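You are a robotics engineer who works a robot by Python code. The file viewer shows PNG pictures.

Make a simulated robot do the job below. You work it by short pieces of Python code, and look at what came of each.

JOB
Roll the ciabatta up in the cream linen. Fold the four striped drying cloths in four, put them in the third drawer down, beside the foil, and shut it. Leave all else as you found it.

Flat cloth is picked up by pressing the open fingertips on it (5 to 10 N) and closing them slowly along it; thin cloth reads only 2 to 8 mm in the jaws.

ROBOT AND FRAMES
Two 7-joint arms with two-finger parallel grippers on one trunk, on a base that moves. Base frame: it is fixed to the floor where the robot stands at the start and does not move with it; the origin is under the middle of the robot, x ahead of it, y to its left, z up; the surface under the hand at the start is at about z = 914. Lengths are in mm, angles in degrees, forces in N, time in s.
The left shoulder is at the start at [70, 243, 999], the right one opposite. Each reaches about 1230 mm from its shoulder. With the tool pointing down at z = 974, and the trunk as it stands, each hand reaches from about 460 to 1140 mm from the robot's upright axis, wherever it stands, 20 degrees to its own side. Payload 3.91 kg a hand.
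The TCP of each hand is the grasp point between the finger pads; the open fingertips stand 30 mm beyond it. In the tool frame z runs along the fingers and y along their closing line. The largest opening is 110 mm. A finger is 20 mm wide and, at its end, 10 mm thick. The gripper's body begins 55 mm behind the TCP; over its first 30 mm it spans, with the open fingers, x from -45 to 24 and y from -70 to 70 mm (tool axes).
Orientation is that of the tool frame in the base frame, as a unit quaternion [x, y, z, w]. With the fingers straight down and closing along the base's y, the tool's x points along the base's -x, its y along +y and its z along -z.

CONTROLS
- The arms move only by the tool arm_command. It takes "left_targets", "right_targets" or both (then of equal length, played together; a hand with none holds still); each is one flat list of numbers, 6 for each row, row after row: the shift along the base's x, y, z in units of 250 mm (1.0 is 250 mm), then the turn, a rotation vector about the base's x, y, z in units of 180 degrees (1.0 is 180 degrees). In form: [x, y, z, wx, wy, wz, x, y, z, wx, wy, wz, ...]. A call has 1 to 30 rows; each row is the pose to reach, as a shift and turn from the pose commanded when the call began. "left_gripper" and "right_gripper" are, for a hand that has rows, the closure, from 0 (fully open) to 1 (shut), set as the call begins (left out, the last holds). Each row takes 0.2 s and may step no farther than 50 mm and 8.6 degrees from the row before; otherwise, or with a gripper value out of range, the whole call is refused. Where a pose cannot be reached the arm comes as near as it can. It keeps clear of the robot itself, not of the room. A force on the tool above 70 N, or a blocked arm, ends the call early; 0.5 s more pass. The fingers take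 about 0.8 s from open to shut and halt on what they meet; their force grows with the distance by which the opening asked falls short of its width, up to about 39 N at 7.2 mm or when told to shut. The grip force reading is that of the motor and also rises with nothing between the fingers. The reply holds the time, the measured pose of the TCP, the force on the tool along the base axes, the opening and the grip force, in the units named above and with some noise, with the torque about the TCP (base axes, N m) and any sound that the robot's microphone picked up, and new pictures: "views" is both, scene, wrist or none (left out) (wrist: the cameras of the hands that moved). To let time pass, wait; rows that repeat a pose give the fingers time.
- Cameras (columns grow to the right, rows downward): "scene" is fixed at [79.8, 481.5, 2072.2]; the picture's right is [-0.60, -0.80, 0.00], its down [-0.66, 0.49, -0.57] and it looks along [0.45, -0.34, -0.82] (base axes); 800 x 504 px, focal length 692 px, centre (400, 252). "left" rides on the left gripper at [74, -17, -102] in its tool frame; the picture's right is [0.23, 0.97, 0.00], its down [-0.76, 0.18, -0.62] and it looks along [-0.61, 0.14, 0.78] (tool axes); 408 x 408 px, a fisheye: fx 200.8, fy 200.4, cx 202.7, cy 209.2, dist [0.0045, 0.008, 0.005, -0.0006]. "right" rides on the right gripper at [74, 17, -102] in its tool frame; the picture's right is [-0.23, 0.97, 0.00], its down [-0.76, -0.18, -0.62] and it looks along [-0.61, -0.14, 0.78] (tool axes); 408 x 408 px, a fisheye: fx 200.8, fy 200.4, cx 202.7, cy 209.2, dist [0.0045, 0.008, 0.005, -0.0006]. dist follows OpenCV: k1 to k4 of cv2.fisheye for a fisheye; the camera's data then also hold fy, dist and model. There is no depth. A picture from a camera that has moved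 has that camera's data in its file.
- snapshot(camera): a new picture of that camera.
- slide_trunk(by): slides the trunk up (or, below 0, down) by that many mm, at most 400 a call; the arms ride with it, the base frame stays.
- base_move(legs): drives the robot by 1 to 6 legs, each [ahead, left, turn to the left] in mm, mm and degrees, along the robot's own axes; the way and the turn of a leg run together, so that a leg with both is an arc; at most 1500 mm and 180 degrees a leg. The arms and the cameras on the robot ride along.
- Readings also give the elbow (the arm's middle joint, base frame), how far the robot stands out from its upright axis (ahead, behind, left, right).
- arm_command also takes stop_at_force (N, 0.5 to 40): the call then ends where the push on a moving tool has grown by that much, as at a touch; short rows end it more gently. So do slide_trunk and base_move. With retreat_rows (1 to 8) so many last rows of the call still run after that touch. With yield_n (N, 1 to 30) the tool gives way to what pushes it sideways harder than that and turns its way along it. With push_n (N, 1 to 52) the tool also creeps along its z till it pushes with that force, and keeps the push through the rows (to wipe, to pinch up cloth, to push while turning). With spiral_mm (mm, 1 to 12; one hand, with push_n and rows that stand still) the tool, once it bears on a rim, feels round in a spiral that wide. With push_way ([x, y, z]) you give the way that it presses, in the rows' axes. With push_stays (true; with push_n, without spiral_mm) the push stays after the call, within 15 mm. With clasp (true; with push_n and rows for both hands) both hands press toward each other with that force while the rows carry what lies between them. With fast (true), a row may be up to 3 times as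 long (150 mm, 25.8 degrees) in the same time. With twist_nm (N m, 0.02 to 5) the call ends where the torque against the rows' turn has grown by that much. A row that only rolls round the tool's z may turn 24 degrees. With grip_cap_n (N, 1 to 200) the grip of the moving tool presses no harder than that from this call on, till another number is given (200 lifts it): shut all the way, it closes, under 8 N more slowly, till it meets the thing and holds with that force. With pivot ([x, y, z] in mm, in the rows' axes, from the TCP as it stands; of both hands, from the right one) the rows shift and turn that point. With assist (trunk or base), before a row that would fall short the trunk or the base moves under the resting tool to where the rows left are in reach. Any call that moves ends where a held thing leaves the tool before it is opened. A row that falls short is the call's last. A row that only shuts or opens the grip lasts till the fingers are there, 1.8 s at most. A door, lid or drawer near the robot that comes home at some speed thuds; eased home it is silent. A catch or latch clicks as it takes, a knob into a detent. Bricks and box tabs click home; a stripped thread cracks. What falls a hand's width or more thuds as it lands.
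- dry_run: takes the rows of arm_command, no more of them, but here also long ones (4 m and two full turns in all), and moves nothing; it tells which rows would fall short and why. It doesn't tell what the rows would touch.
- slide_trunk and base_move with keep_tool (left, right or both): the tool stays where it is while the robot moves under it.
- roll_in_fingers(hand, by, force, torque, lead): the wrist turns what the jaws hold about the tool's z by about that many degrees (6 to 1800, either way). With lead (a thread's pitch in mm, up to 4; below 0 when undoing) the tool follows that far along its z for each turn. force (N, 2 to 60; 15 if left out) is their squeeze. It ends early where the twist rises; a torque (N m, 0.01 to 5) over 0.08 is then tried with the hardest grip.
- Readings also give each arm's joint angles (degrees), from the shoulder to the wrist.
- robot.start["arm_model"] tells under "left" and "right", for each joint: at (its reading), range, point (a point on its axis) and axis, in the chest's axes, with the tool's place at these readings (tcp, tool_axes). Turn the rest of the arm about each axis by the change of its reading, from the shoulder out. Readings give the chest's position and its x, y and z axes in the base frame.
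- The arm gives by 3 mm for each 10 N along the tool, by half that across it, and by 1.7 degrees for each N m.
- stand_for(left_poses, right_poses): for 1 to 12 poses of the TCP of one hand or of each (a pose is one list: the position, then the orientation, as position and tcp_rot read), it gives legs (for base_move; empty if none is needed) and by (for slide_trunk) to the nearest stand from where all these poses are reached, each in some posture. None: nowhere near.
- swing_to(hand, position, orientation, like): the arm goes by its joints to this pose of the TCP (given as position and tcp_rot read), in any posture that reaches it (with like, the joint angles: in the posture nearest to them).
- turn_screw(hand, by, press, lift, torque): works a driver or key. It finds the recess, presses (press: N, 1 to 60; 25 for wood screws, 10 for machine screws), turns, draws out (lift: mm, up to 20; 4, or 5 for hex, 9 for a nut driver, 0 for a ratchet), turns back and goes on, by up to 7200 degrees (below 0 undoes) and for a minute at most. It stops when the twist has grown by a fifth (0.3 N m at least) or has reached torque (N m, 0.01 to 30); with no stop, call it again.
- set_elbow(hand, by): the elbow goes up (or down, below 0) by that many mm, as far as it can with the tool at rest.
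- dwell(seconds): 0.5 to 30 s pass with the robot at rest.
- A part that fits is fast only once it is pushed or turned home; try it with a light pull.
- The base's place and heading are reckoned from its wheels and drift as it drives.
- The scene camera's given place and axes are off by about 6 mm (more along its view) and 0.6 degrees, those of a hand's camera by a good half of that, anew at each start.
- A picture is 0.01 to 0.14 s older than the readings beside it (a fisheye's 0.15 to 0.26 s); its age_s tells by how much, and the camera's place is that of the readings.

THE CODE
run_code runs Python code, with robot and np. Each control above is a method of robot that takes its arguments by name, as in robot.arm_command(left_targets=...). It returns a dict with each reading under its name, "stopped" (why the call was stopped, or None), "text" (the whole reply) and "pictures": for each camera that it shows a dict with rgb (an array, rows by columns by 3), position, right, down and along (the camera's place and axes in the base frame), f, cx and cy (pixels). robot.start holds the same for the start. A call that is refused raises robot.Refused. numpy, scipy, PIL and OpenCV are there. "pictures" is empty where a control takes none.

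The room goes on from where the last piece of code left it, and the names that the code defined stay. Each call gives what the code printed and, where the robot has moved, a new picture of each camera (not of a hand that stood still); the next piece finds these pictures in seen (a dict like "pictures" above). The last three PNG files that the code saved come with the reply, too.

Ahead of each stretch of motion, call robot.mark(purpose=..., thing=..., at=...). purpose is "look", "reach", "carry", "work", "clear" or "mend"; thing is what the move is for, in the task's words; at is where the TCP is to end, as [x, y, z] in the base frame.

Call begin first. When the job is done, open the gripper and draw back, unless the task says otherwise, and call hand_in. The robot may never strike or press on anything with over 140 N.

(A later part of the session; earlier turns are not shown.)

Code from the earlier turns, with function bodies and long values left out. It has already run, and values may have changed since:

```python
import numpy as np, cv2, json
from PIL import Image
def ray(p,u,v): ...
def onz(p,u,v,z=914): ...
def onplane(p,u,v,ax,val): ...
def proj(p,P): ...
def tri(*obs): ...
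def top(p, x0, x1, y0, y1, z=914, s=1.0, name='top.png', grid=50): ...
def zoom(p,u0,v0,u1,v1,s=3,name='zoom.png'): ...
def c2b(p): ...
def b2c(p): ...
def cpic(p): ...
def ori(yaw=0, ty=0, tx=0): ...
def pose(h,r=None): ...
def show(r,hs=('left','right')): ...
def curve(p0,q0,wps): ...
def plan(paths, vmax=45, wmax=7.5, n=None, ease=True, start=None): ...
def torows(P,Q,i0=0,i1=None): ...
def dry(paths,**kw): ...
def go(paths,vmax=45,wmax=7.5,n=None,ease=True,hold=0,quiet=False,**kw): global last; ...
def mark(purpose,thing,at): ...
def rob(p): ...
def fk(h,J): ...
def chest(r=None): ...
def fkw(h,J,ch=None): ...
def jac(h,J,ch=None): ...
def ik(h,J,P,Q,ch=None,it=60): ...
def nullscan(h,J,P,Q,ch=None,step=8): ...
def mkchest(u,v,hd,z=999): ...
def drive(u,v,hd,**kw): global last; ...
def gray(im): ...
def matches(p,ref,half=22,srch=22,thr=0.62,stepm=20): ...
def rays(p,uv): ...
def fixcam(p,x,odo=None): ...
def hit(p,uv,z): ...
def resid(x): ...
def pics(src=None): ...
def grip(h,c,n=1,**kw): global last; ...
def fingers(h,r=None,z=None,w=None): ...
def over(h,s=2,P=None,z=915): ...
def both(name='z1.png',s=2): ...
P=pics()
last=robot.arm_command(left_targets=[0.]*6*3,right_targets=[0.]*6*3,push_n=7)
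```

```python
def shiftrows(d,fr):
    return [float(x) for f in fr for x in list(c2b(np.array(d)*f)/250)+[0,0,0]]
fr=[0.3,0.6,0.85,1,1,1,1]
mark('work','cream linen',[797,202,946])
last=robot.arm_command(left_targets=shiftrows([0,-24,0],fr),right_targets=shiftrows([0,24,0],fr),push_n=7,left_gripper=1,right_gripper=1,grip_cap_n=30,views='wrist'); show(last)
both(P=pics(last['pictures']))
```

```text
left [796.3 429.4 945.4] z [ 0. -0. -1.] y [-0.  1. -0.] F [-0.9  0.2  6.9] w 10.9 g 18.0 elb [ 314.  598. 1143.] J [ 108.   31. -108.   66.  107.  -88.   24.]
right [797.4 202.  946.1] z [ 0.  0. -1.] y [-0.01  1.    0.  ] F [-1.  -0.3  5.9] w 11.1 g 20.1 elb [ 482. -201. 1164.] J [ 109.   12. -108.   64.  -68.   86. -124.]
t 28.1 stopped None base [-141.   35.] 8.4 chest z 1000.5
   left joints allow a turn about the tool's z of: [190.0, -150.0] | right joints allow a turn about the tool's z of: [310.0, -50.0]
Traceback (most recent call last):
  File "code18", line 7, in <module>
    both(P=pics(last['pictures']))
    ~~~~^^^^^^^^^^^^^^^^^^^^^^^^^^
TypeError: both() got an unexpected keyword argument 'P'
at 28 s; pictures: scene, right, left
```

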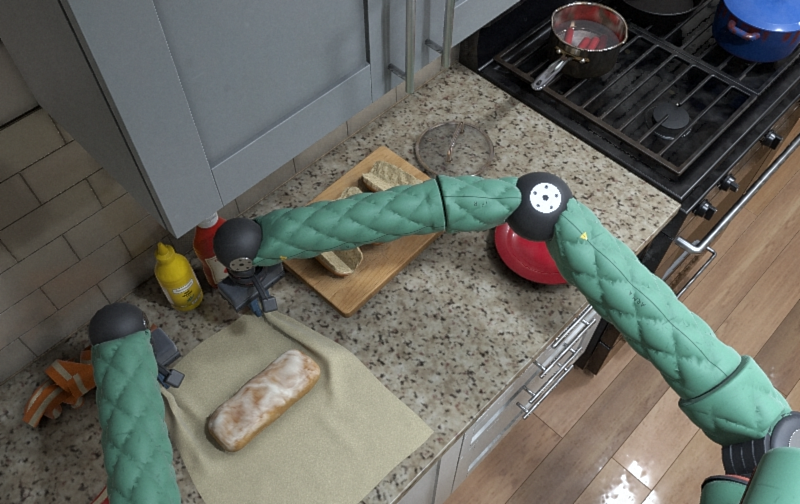

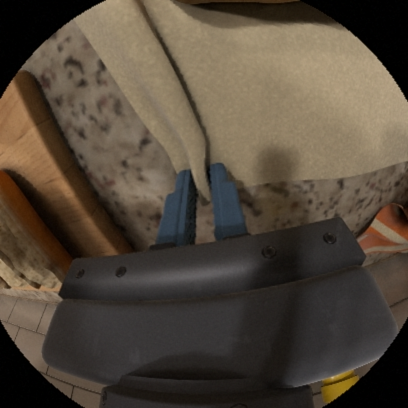

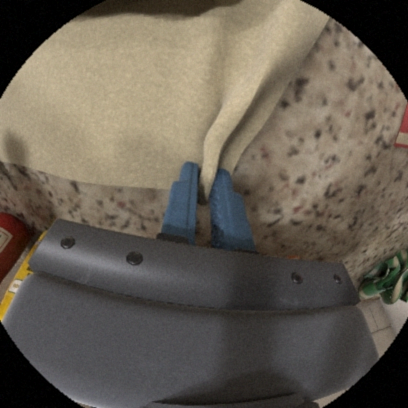

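```python
def tipw(p,q,d=22): return (np.array(p,float)-q.apply([0,0,d]),q)
arc=[((783,968),-9),((738,1010),-21),((682,1022),-32),((634,1003),-43),((609,973),-50)]
paths={h:[tipw([u,v,z],ori(0,t)) for (u,z),t in arc] for h,v in (('left',430),('right',201))}
mark('work','cream linen',paths['right'][-1][0])
go(paths,vmax=25,wmax=5)
```

```text
left [592.1 429.5 983.5] z [ 0.77  0.   -0.64] y [-0.  1.  0.] F [ 0.8 -0.8  0. ] w 2.6 g 39.3 elb [  84.  779. 1121.] J [ 117.   62. -109.  122.   60.  -59.   63.]
right [592.2 200.5 984.9] z [ 0.76  0.   -0.65] y [0. 1. 0.] F [ 0.4  0.4 -0.1] w 10.4 g 24.2 elb [ 403. -263. 1312.] J [ 128.   18. -118.  115. -113.   73.  -70.]
t 31.2 stopped None base [-141.   35.] 8.4 chest z 999.6
   left joints allow a turn about the tool's z of: [250.0, -110.0] | right joints allow a turn about the tool's z of: [270.0, -110.0]
at 31 s; pictures: scene, right, left
```

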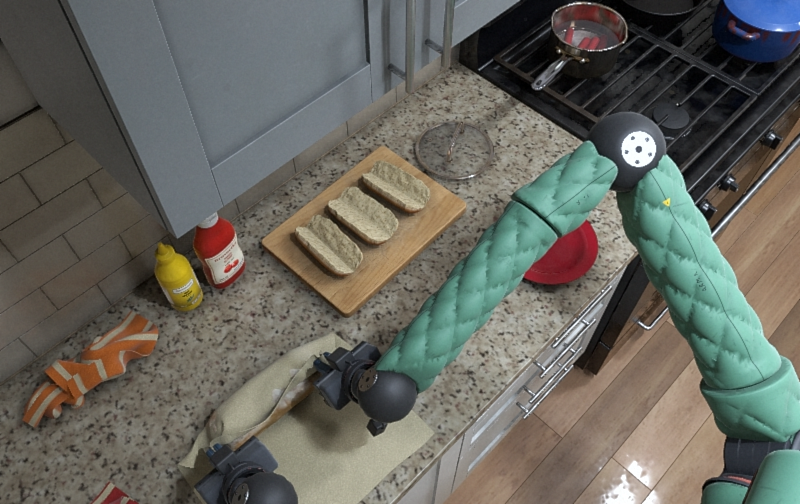

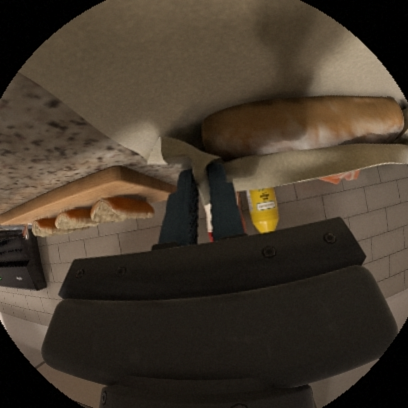

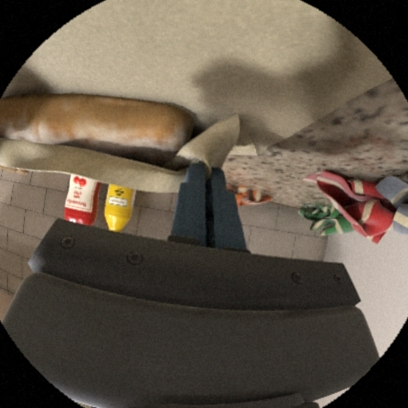

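```python
P=pics()
zoom(P['scene'],160,310,400,504,5,'z1.png')
a=cv2.resize(P['left']['rgb'][60:260,60:360][::-1,::-1],None,fx=3,fy=3,interpolation=cv2.INTER_CUBIC)
b=cv2.resize(P['right']['rgb'][60:260,80:380][::-1,::-1],None,fx=3,fy=3,interpolation=cv2.INTER_CUBIC)
Image.fromarray(np.hstack([a,b])).save('z2.png')
```

```text
at 31 s; pictures: z1.png, z2.png
```

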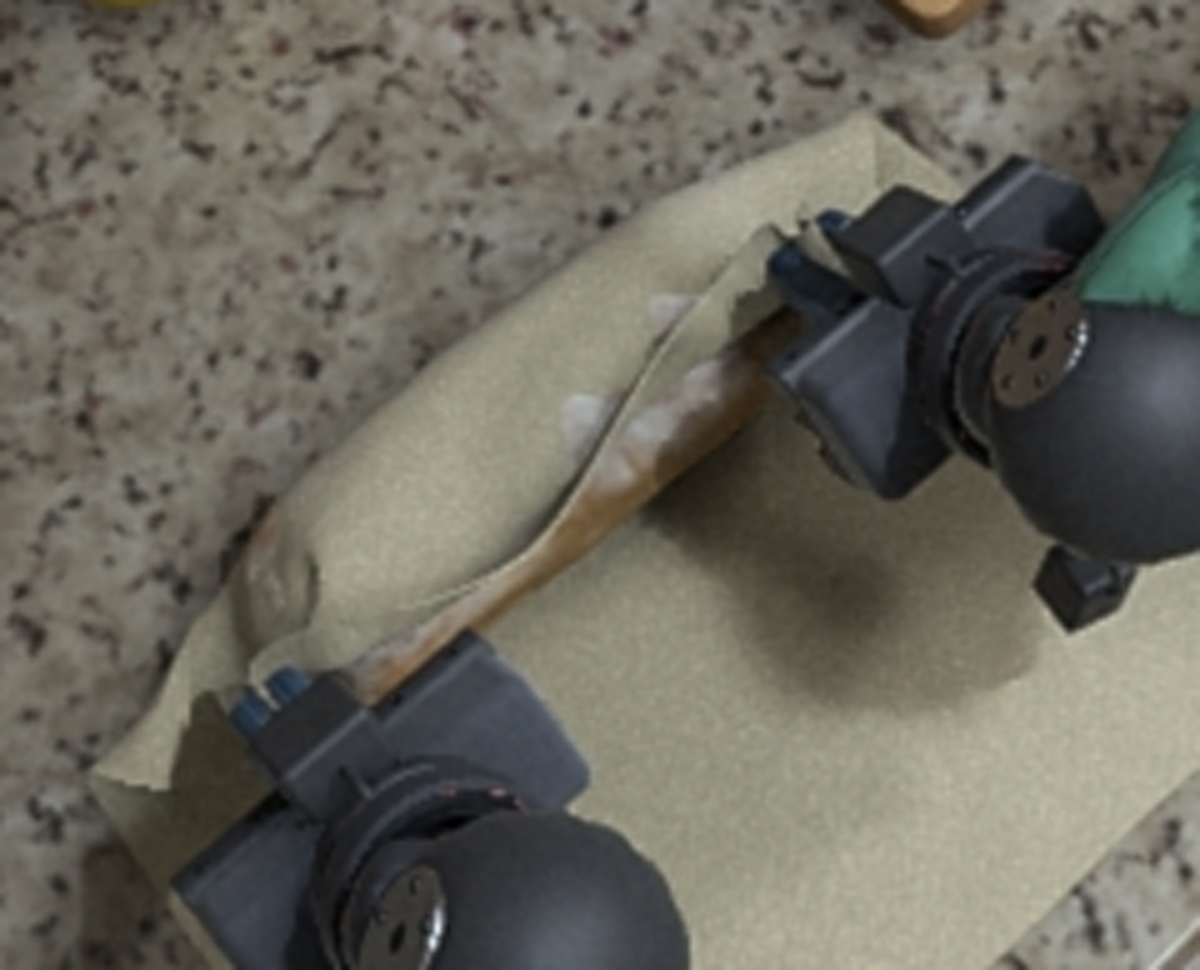

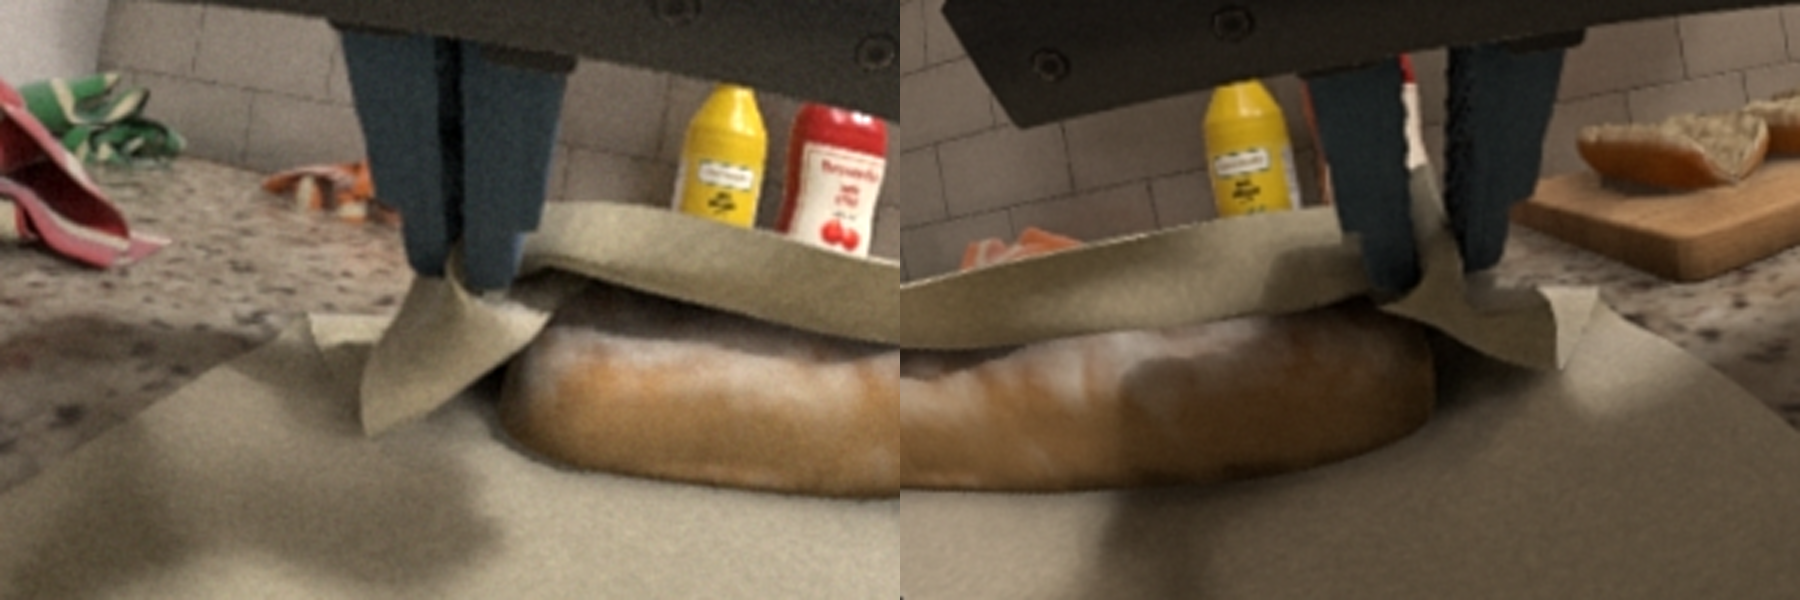

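```python
paths={h:[tipw([590,v,964],ori(0,-50))] for h,v in (('left',434),('right',197))}
mark('work','cream linen',paths['right'][-1][0])
go(paths,vmax=8,quiet=True)
mark('clear','cream linen',[500,190,1020])
grip(['left','right'],0.65)
go({h:[tipw([555,v,975],ori(0,-48)),tipw([500,v2,1000],ori(0,-42))] for h,v,v2 in (('left',434,445),('right',197,185))},vmax=25)
```

```text
left [573.2 435.  978. ] z [ 0.77  0.   -0.64] y [-0.  1.  0.] F [ 0.6 -0.8 -0.1] w 38.4 g 0.0 elb [  68.  787. 1112.] J [ 117.   64. -109.  124.   60.  -59.   63.]
right [571.7 197.  978.1] z [ 0.77 -0.   -0.64] y [-0.  1. -0.] F [ 0.3  0.3 -0.1] w 38.2 g 0.1 elb [ 402. -262. 1314.] J [ 128.   17. -118.  118. -114.   75.  -67.]
t 34.1 stopped None base [-141.   35.] 8.4 chest z 999.6
   left joints allow a turn about the tool's z of: [250.0, -110.0] | right joints allow a turn about the tool's z of: [270.0, -110.0]
left [ 485.1  444.6 1015.3] z [ 0.67  0.   -0.74] y [0. 1. 0.] F [ 0.6 -0.8 -0.2] w 38.4 g 0.0 elb [   9.  803. 1114.] J [ 124.   70. -107.  130.   74.  -68.   56.]
right [ 485.6  185.2 1015.7] z [ 0.67 -0.   -0.74] y [-0.  1. -0.] F [ 0.   0.  -0.7] w 38.2 g 0.2 elb [ 376. -285. 1342.] J [ 132.   20. -112.  123. -101.   77.  -69.]
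t 35.8 stopped None base [-141.   35.] 8.4 chest z 999.5
   left joints allow a turn about the tool's z of: [230.0, -110.0] | right joints allow a turn about the tool's z of: [250.0, -100.0]
at 36 s; pictures: scene, right, left
```

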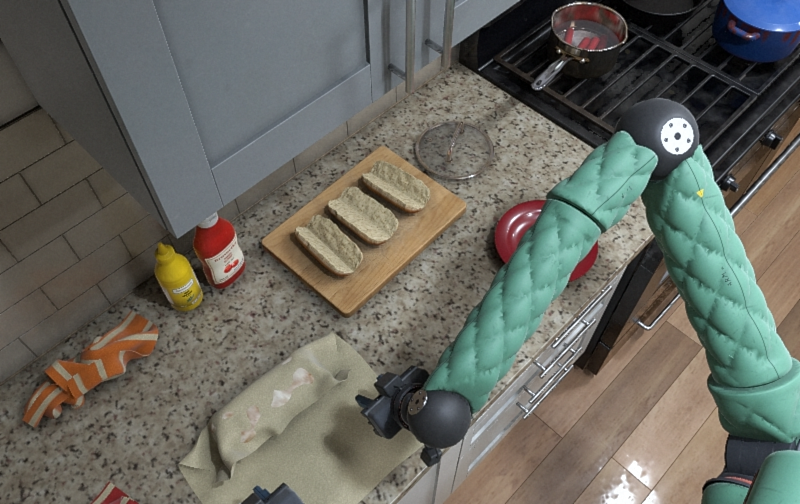

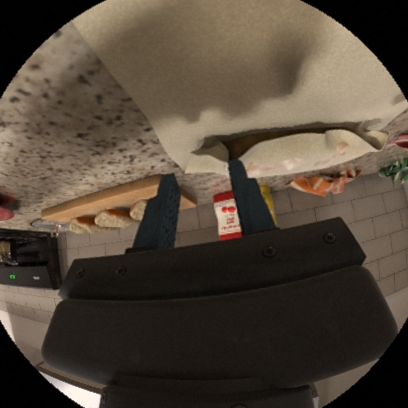

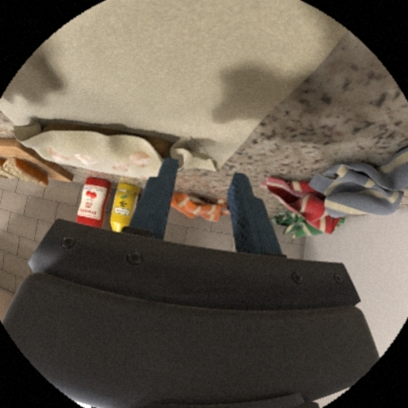

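```python
P=pics()
top(P['scene'],340,800,50,600,z=935,s=2.2,name='z1.png',grid=50)
a=cv2.resize(P['left']['rgb'][60:260,0:300][::-1,::-1],None,fx=3,fy=3,interpolation=cv2.INTER_CUBIC)
b=cv2.resize(P['right']['rgb'][60:260,108:408][::-1,::-1],None,fx=3,fy=3,interpolation=cv2.INTER_CUBIC)
Image.fromarray(np.hstack([a,b])).save('z2.png')
a=top(P['left'],340,800,50,600,s=1.5,name=None);b=top(P['right'],340,800,50,600,s=1.5,name=None)
Image.fromarray(np.hstack([a,b])).save('top.png')
```

```text
at 36 s; pictures: z1.png, z2.png, top.png
```

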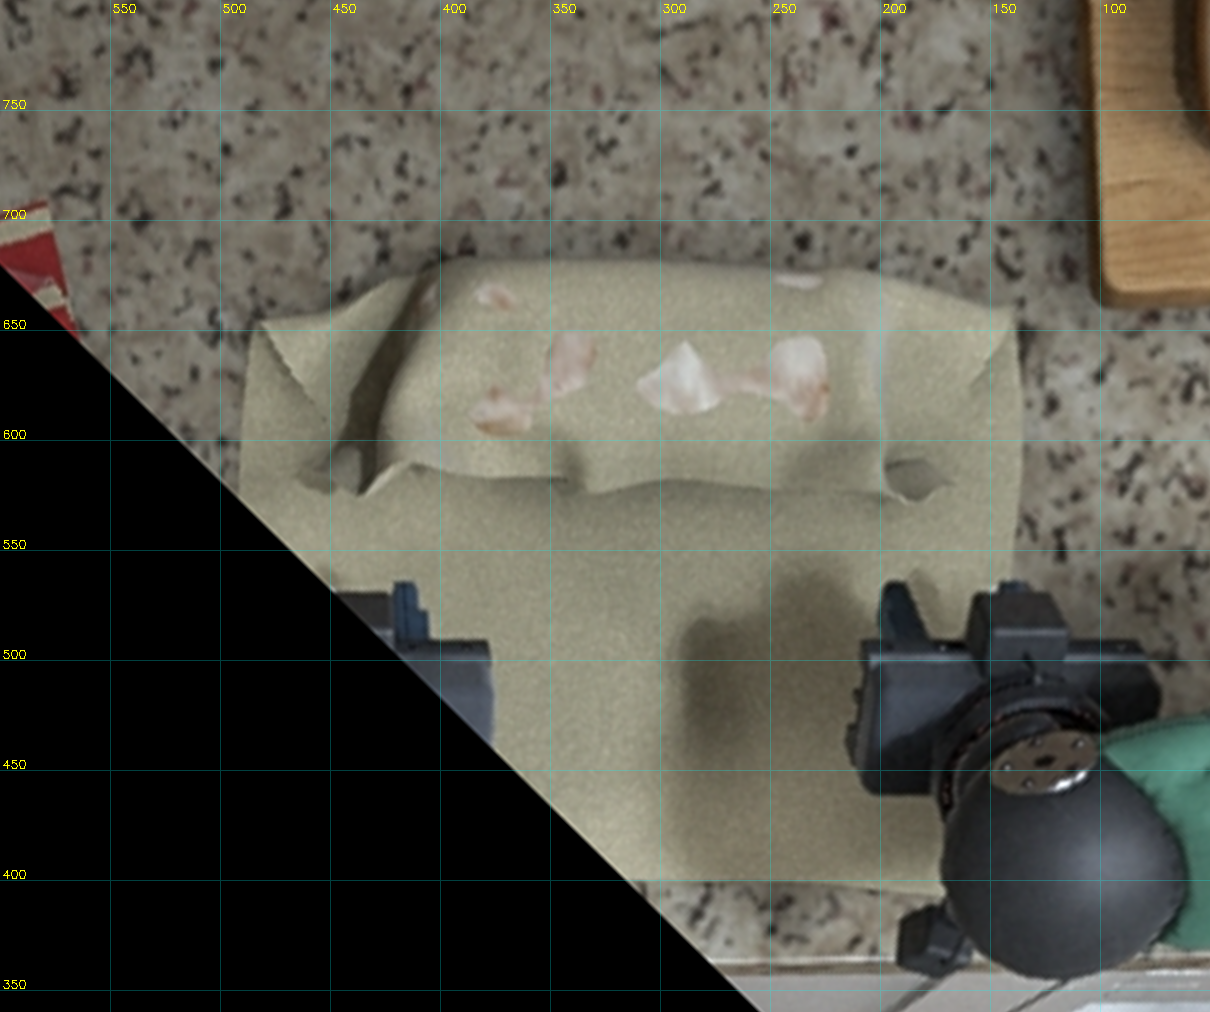

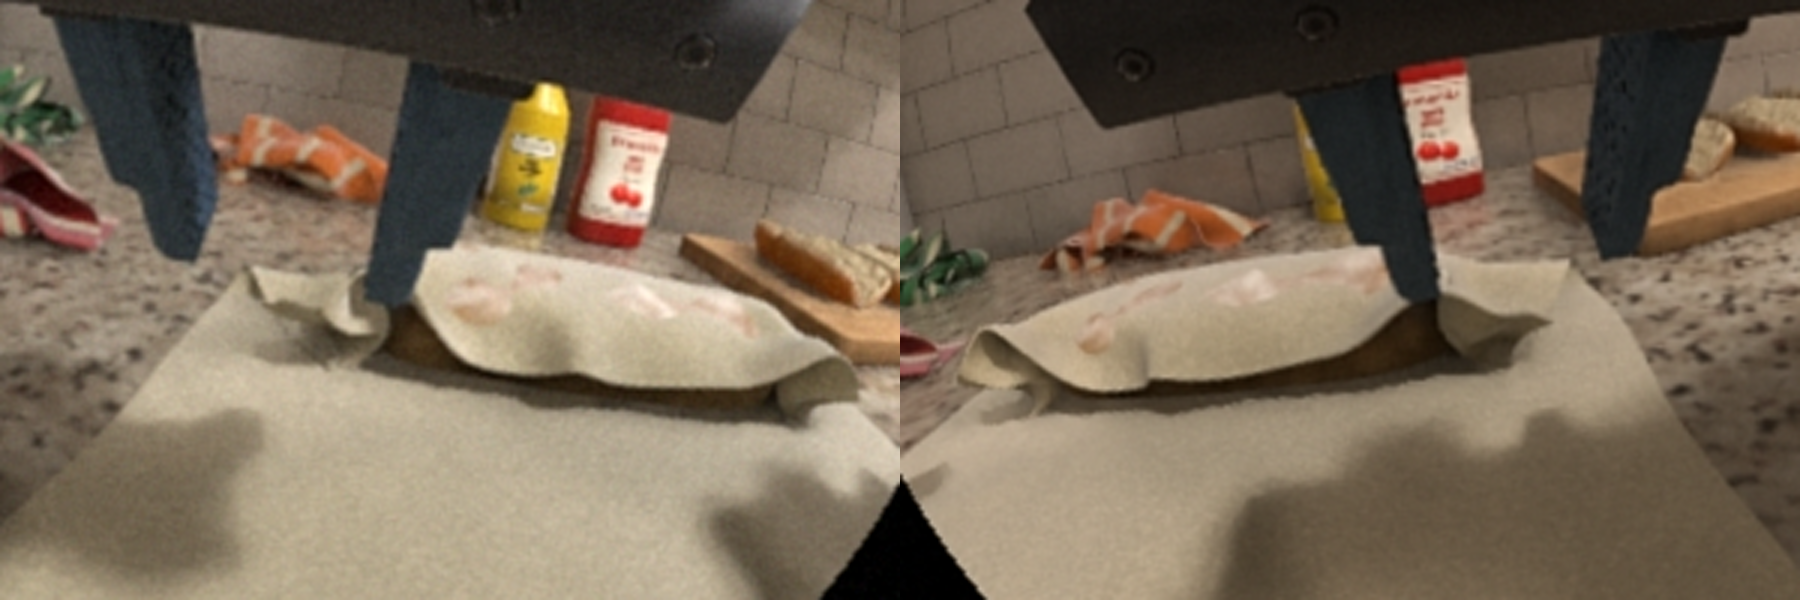

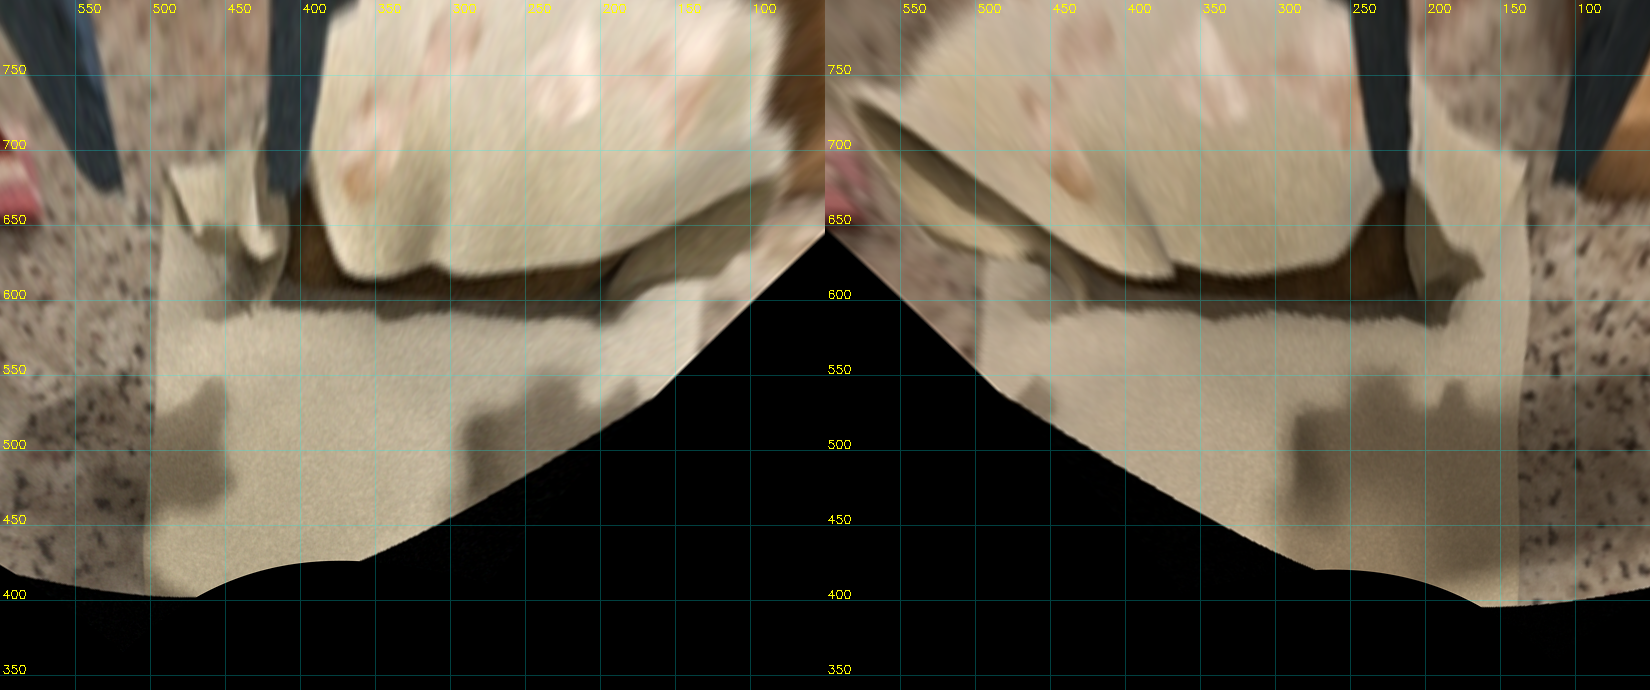

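```python
def press(hs,n=7,rows=3):
    global last
    last=robot.arm_command(**{h+'_targets':[0.]*6*rows for h in hs},push_n=n,push_way=[0,0,-1]); show(last,hs)
def close_on(sh,n=7,fr=(0.35,0.7,1,1,1,1),**kw):
    global last
    a={}
    for h,d in sh.items(): a[h+'_targets']=shiftrows(d,fr); a[h+'_gripper']=1
    last=robot.arm_command(**a,push_n=n,push_way=[0,0,-1],grip_cap_n=30,**kw); show(last,list(sh))
q=ori(0,-33)
paths={h:[tipw([420,v,960],q,30),tipw([419,v,924.5],q,30)] for h,v in (('left',468),('right',172))}
mark('reach','cream linen',paths['right'][-1][0])
go(paths,vmax=22,left_gripper=0.58,right_gripper=0.58,views='wrist')
P=pics(last['pictures']); Image.fromarray(np.hstack([over('left',2,P),over('right',2,P)])).save('z1.png')
```

```text
left [402.6 467.9 950.2] z [ 0.55 -0.01 -0.84] y [ 0.  1. -0.] F [ 0.3 -0.5  0.1] w 46.6 g 0.1 elb [ -56.  821. 1069.] J [ 123.   78. -109.  137.   78.  -73.   53.]
right [402.2 171.2 950.4] z [ 0.54  0.   -0.84] y [0.   1.   0.01] F [ 0.4 -0.1  0. ] w 46.2 g 0.1 elb [ 392. -278. 1323.] J [ 130.   19. -110.  131.  -96.   76.  -61.]
t 38.1 stopped None base [-141.   35.] 8.4 chest z 999.7
   left joints allow a turn about the tool's z of: [220.0, -120.0] | right joints allow a turn about the tool's z of: [230.0, -110.0]
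at 38 s; pictures: scene, right, left, z1.png
```

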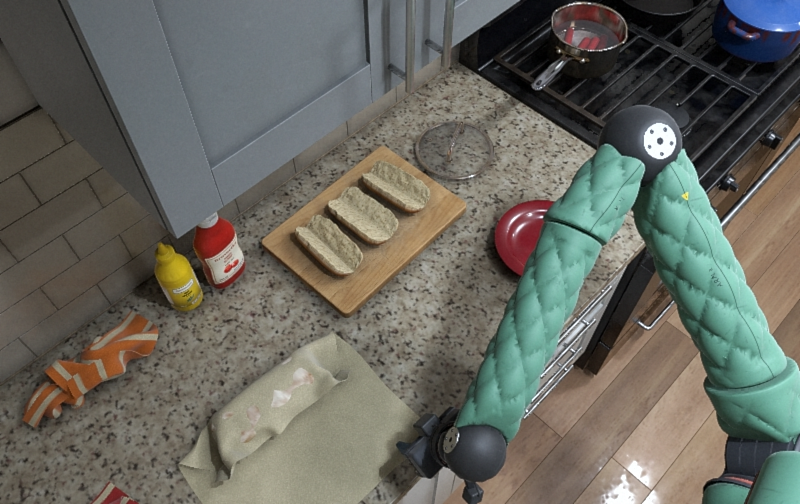

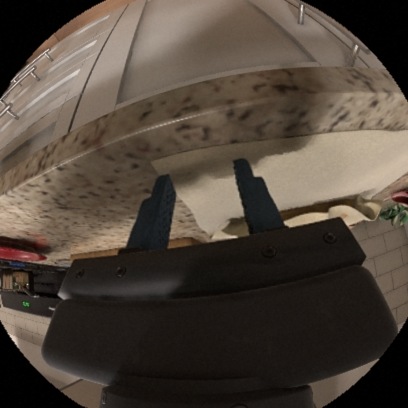

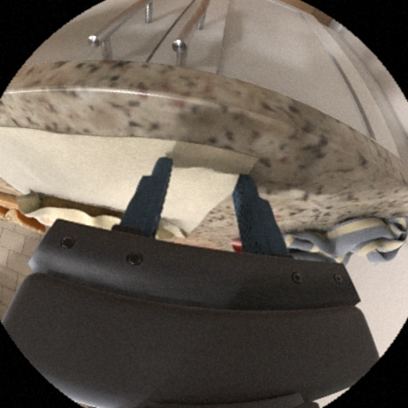

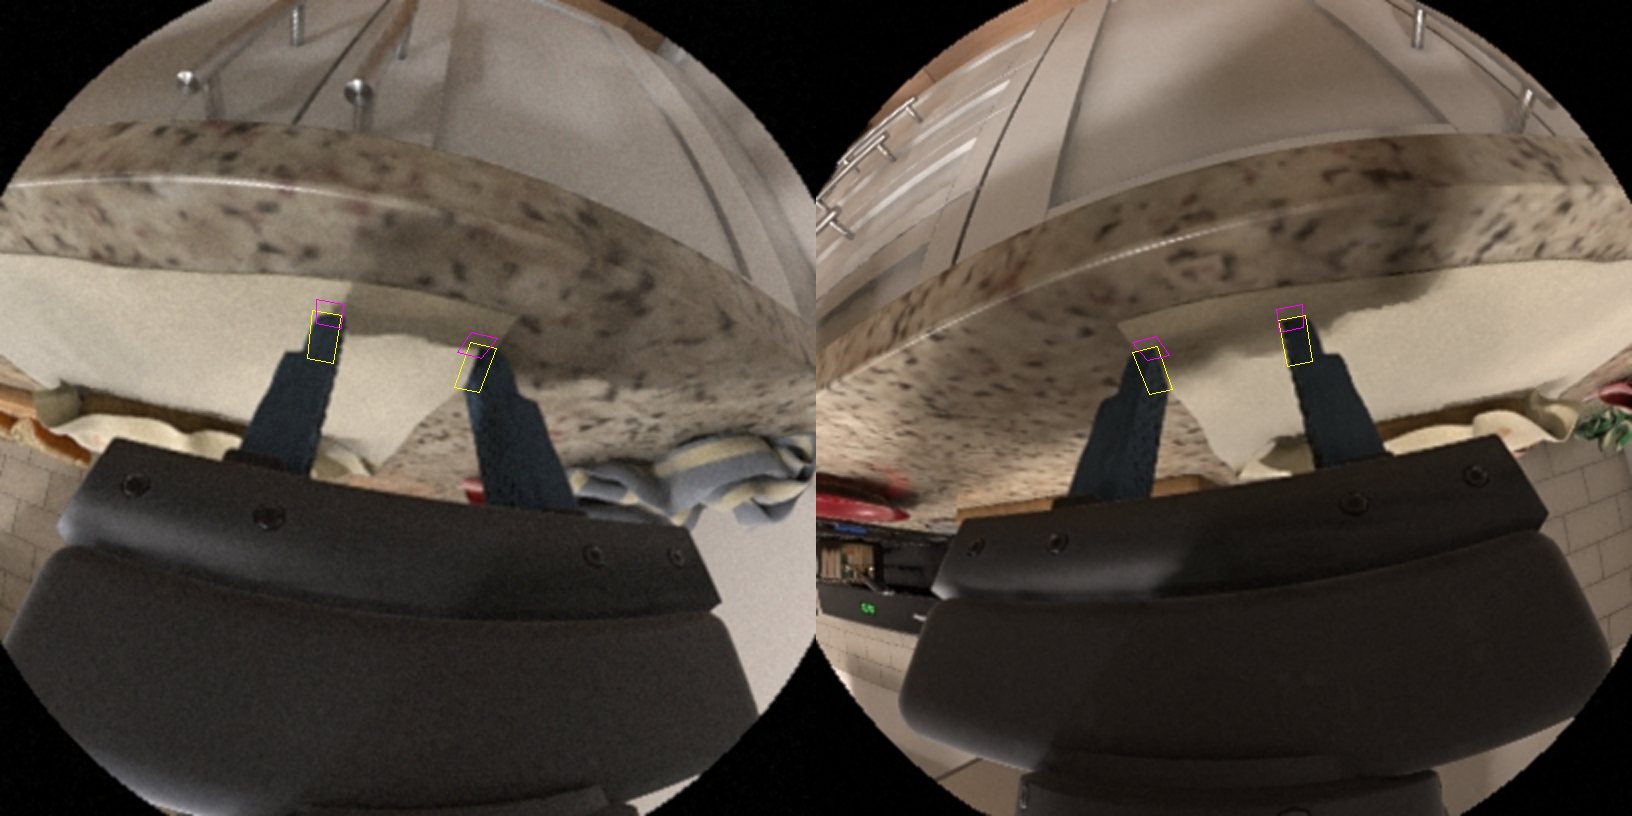

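```python
mark('work','cream linen',[396,190,947])
last=robot.arm_command(left_targets=shiftrows([-6,-3,-1],[1,1,1]),right_targets=shiftrows([-6,1,-1],[1,1,1]),push_n=7,push_way=[0,0,-1]); show(last)
close_on({'left':[0,-17,0],'right':[0,17,0]})
```

```text
left [395.9 464.7 945.9] z [ 0.55 -0.   -0.84] y [ 0.  1. -0.] F [ 1.8 -0.2  6.6] w 46.6 g 0.1 elb [ -59.  822. 1066.] J [ 123.   79. -109.  138.   77.  -73.   54.]
right [396.3 172.5 946.2] z [ 0.55  0.   -0.84] y [0. 1. 0.] F [0.7 1.5 8.2] w 46.2 g 0.1 elb [ 394. -272. 1323.] J [ 129.   19. -110.  132.  -96.   76.  -60.]
t 39.0 stopped None base [-141.   35.] 8.4 chest z 1000.1
   left joints allow a turn about the tool's z of: [220.0, -120.0] | right joints allow a turn about the tool's z of: [230.0, -110.0]
left [396.6 448.  945.9] z [ 0.55 -0.01 -0.84] y [ 0.  1. -0.] F [-0.5  0.2  5.7] w 2.6 g 11.4 elb [ -44.  819. 1073.] J [ 122.   77. -109.  139.   77.  -73.   56.]
right [396.6 189.8 946.2] z [ 0.54  0.01 -0.84] y [0.   1.   0.01] F [ 1.1 -1.2  6.6] w 2.2 g 34.6 elb [ 398. -255. 1321.] J [ 129.   17. -110.  130.  -96.   77.  -60.]
t 40.9 stopped None base [-141.   35.] 8.4 chest z 999.7
   left joints allow a turn about the tool's z of: [230.0, -110.0] | right joints allow a turn about the tool's z of: [230.0, -110.0]
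at 41 s; pictures: scene, right, left
```

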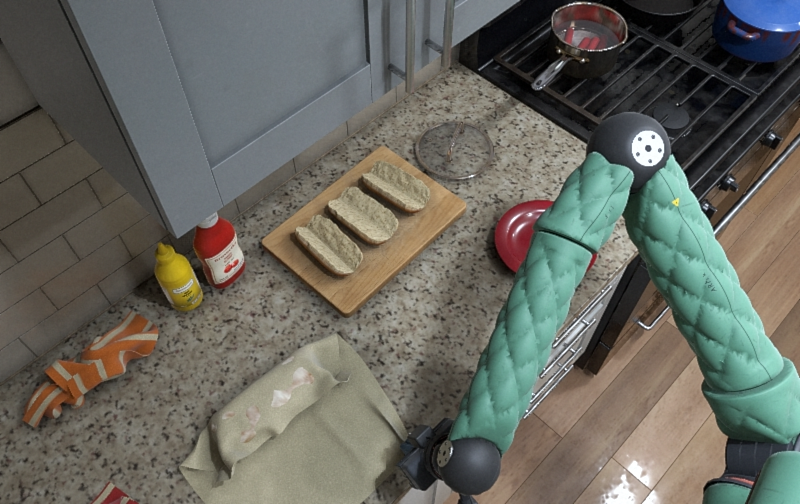

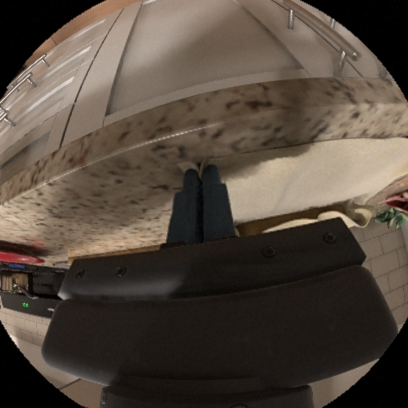

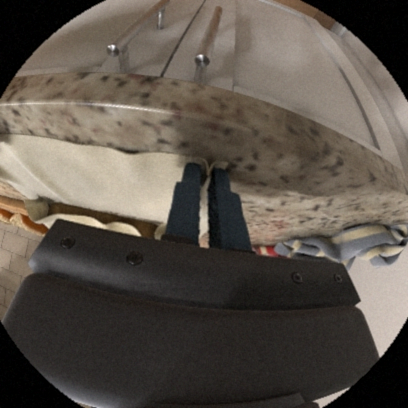

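```python
arc=[((428,982),-28),((485,1050),-19),((600,1090),-4),((690,1062),10),((738,992),20),((740,934),25)]
paths={h:[tipw([u,v,z],ori(0,t)) for (u,z),t in arc] for h,v in (('left',448),('right',189))}
mark('work','cream linen',paths['right'][-1][0])
go(paths,vmax=32,wmax=5)
```

```text
left [749.7 448.  953.3] z [-0.43  0.   -0.9 ] y [-0.  1.  0.] F [ 0.6 -0.3  4.1] w 2.0 g 39.0 elb [ 334.  572. 1139.] J [ 108.   28. -110.   58.  118. -112.   20.]
right [749.5 188.6 953.7] z [-0.43 -0.01 -0.9 ] y [-0.01  1.   -0.  ] F [0.1 0.3 2.3] w 2.2 g 34.4 elb [ 491. -194. 1130.] J [ 105.   12. -103.   59.  -52.  104. -124.]
t 45.0 stopped None base [-141.   35.] 8.4 chest z 999.6
   left joints allow a turn about the tool's z of: [190.0, -160.0] | right joints allow a turn about the tool's z of: [310.0, -50.0]
at 45 s; pictures: scene, right, left
```

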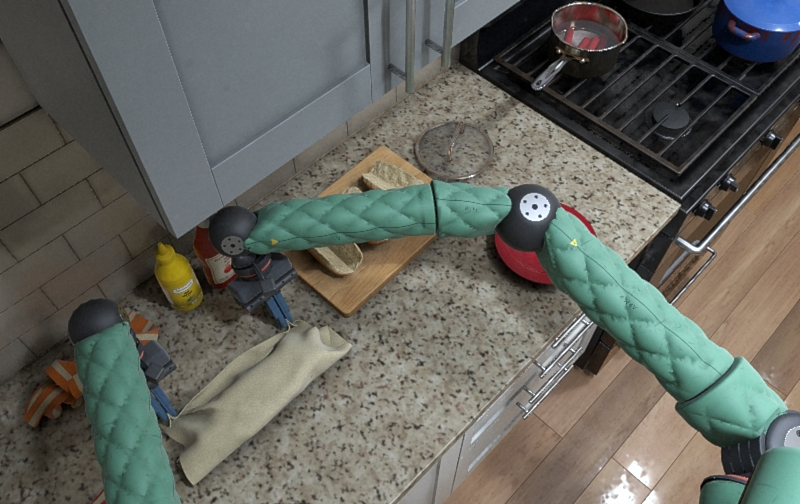

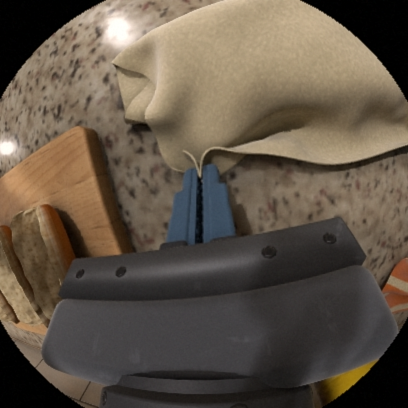

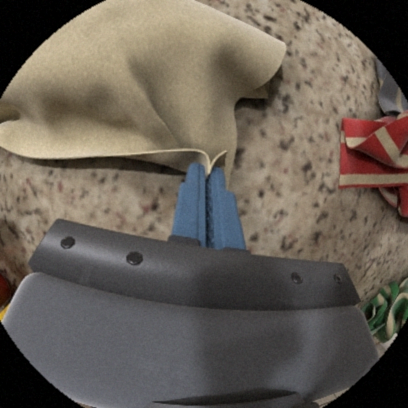

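```python
mark('clear','cream linen',[690,140,1080])
grip(['left','right'],0.7,grip_cap_n=200)
go({'left':[tipw([756,450,950],ori(0,22)),tipw([750,470,1020],ori(0,10)),([640,520,1130],ori(0,0))],
    'right':[tipw([756,187,950],ori(0,22)),tipw([750,185,1010],ori(-10,10)),([660,200,1075],ori(-55,0))]},vmax=35)
```

```text
left [749.5 447.5 954. ] z [-0.43 -0.   -0.9 ] y [-0.  1. -0.] F [-0.1 -0.1  0.5] w 33.2 g 0.2 elb [ 333.  573. 1139.] J [ 108.   28. -110.   58.  118. -112.   20.]
right [749.4 188.7 951.7] z [-0.42 -0.   -0.91] y [-0.01  1.    0.  ] F [-0.1 -0.2  0. ] w 33.2 g 0.1 elb [ 492. -196. 1130.] J [ 105.   12. -103.   59.  -53.  104. -124.]
t 46.8 stopped None base [-141.   35.] 8.4 chest z 999.4
   left joints allow a turn about the tool's z of: [190.0, -160.0] | right joints allow a turn about the tool's z of: [310.0, -50.0]
left [ 639.8  520.4 1128.2] z [ 0. -0. -1.] y [ 0.  1. -0.] F [0.1 0.1 0.2] w 33.2 g 0.1 elb [ 176.  698. 1212.] J [ 124.   46. -106.   82.  111. -102.   26.]
right [ 659.8  200.  1075.9] z [-0. -0. -1.] y [ 0.82  0.57 -0.  ] F [-0.1 -0.1  0.1] w 33.2 g 0.0 elb [ 424. -253. 1282.] J [ 124.   17. -110.   82.  -58.   87.  -58.]
t 50.1 stopped None base [-141.   35.] 8.4 chest z 998.8
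   left joints allow a turn about the tool's z of: [200.0, -150.0] | right joints allow a turn about the tool's z of: [250.0, -120.0]
at 50 s; pictures: scene, right, left
```

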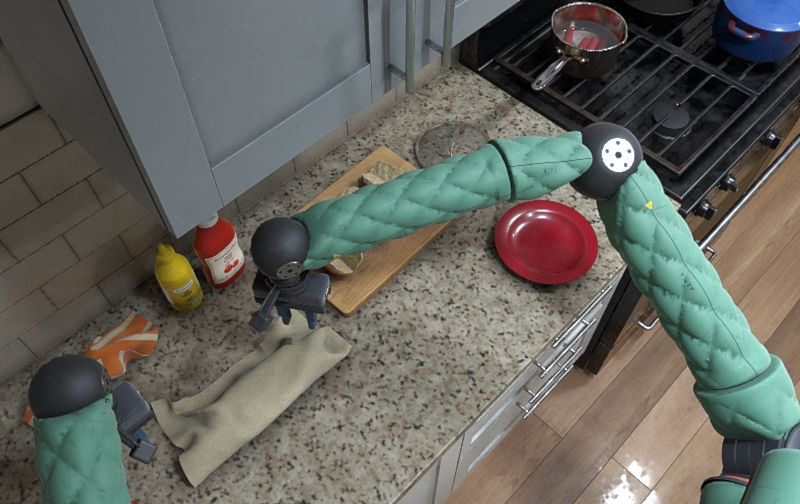

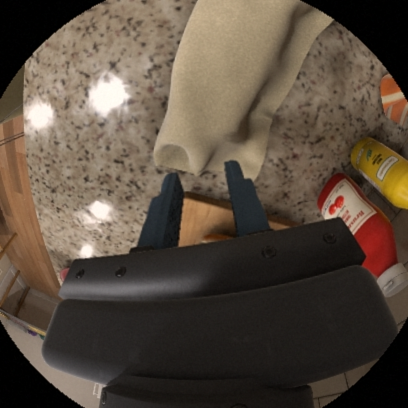

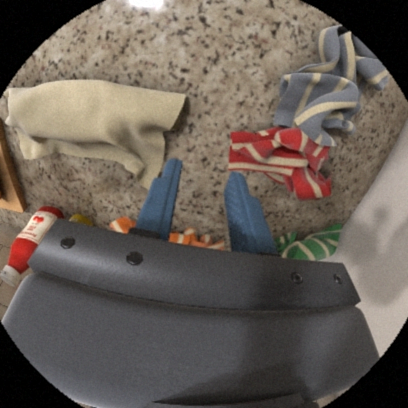

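```python
P=pics(); PA=P
a=top(P['scene'],520,820,100,540,z=935,s=1.8,name=None);b=top(P['left'],520,820,100,540,z=935,s=1.8,name=None);c=top(P['right'],520,820,100,540,z=935,s=1.8,name=None)
d=cv2.resize(P['scene']['rgb'][305:495,110:389],(a.shape[1],a.shape[0]),interpolation=cv2.INTER_CUBIC)
Image.fromarray(np.vstack([np.hstack([a,b]),np.hstack([c,d])])).save('z1.png')
top(P['left'],360,1000,480,960,z=930,s=1.8,name='top.png')
zoom(P['left'],210,10,408,270,4,'z2.png')
```

```text
at 50 s; pictures: z1.png, top.png, z2.png
```

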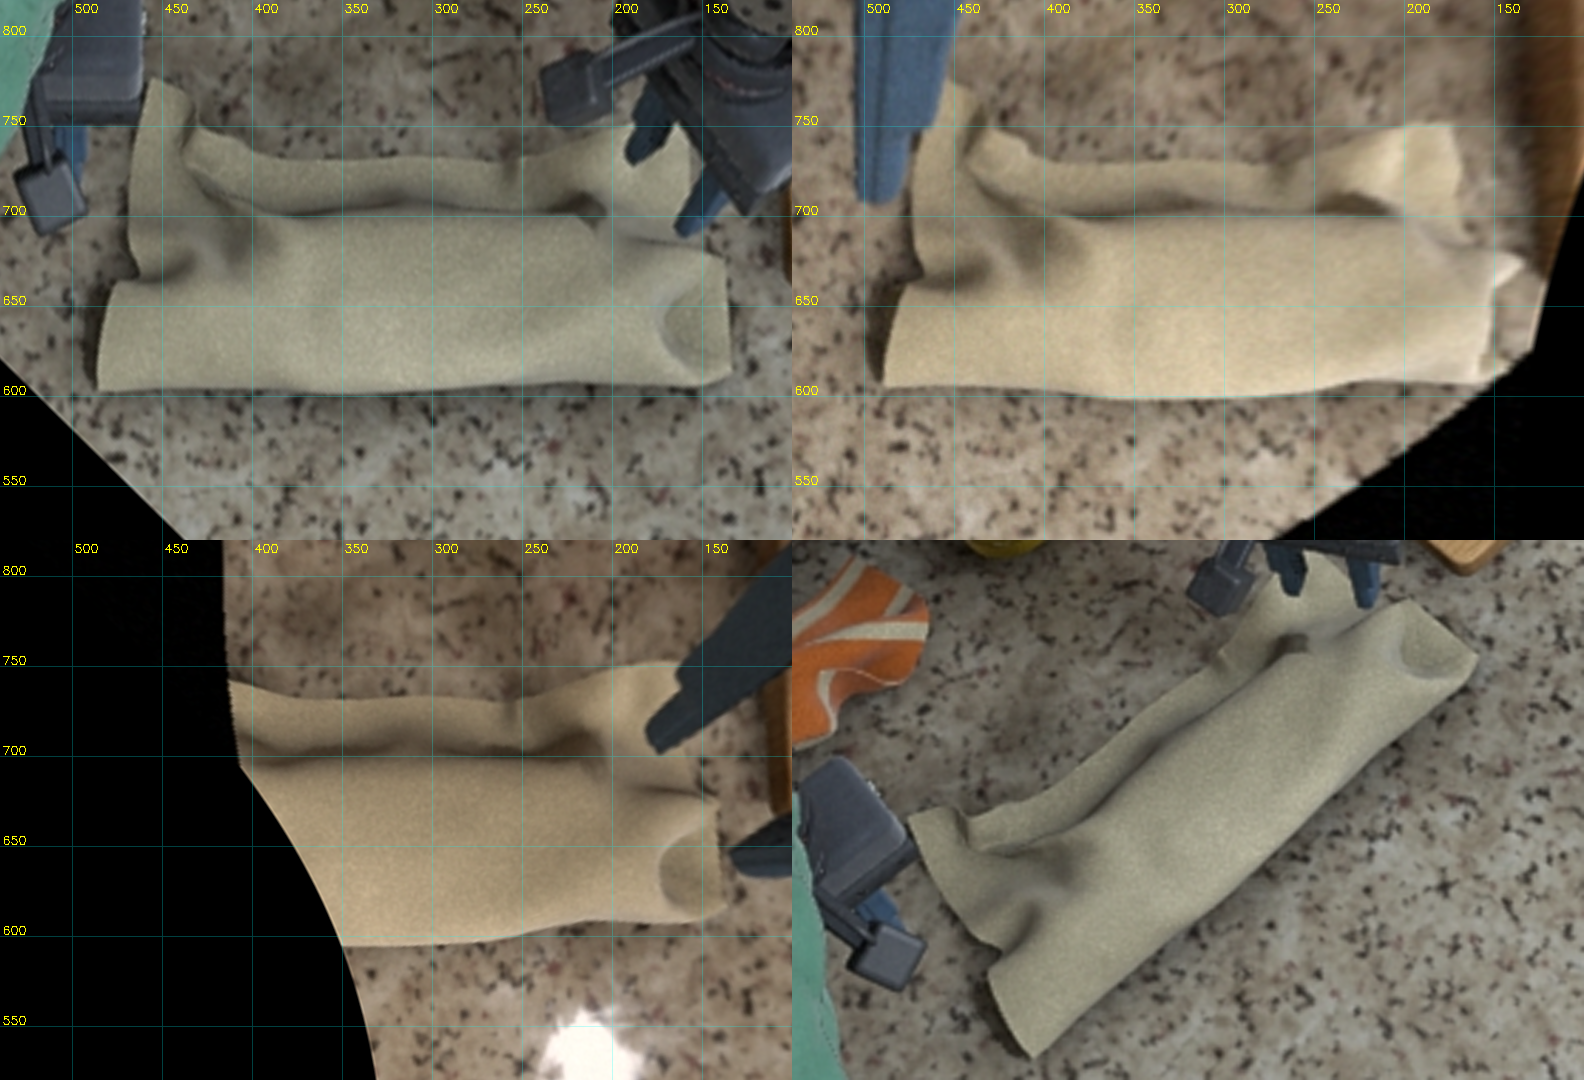

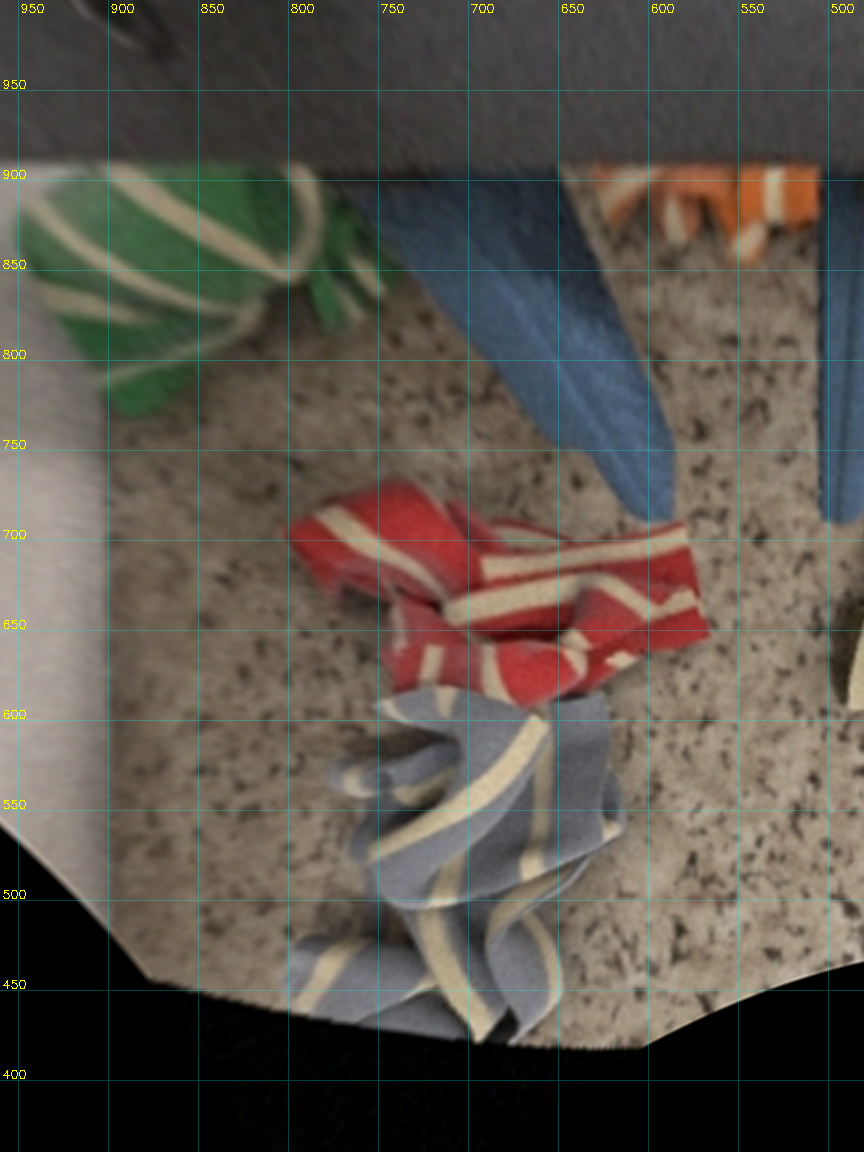

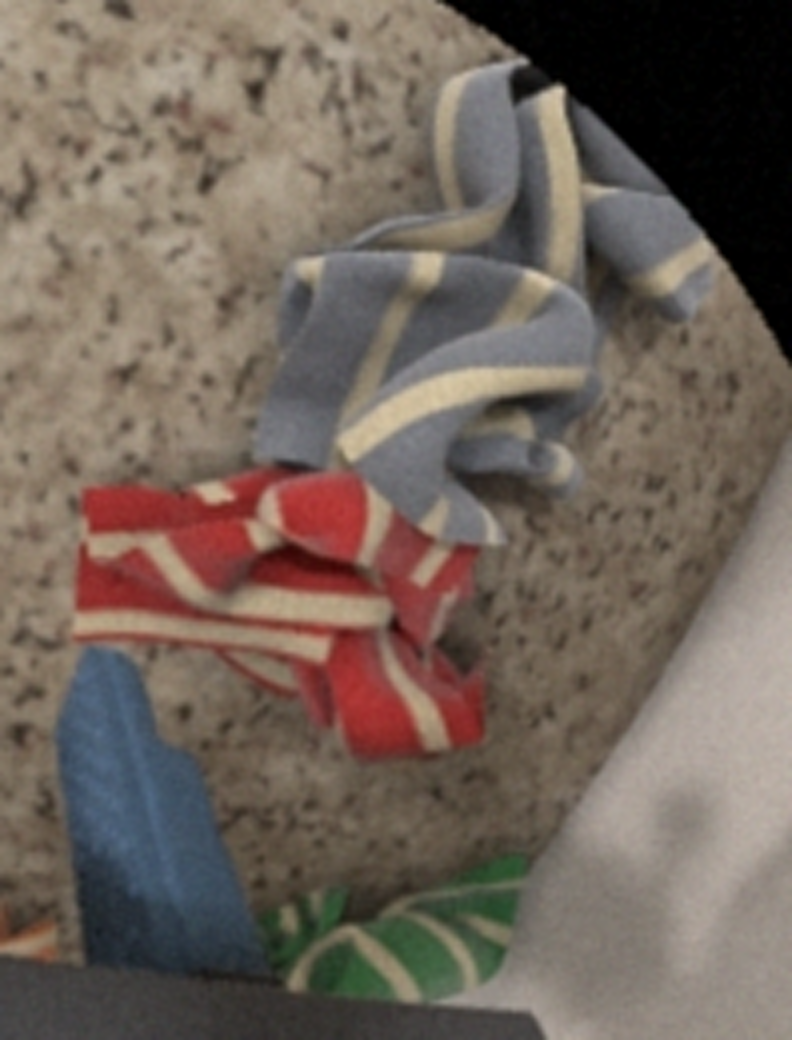

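```python
mark('reach','ciabatta in the cream linen',[650,312,953])
go({'right':[([650,305,1030],ori(-88)),([650,312,995],ori(-90))]},vmax=35,right_gripper=0,quiet=True)
go({'right':[([650,312,953],ori(-90))]},vmax=12,views='wrist')
```

```text
right [650.  311.3 953.6] z [ 0.  0. -1.] y [ 1. -0.  0.] F [ 0.2 -0.6 -0.2] w 110.0 g 0.1 elb [ 440. -143. 1257.] J [ 120.    5. -117.   79.  -55.   75.  -20.]
t 53.3 stopped None base [-141.   35.] 8.4 chest z 999.4
   right joints allow a turn about the tool's z of: [210.0, -150.0]
at 53 s; pictures: scene, right
```

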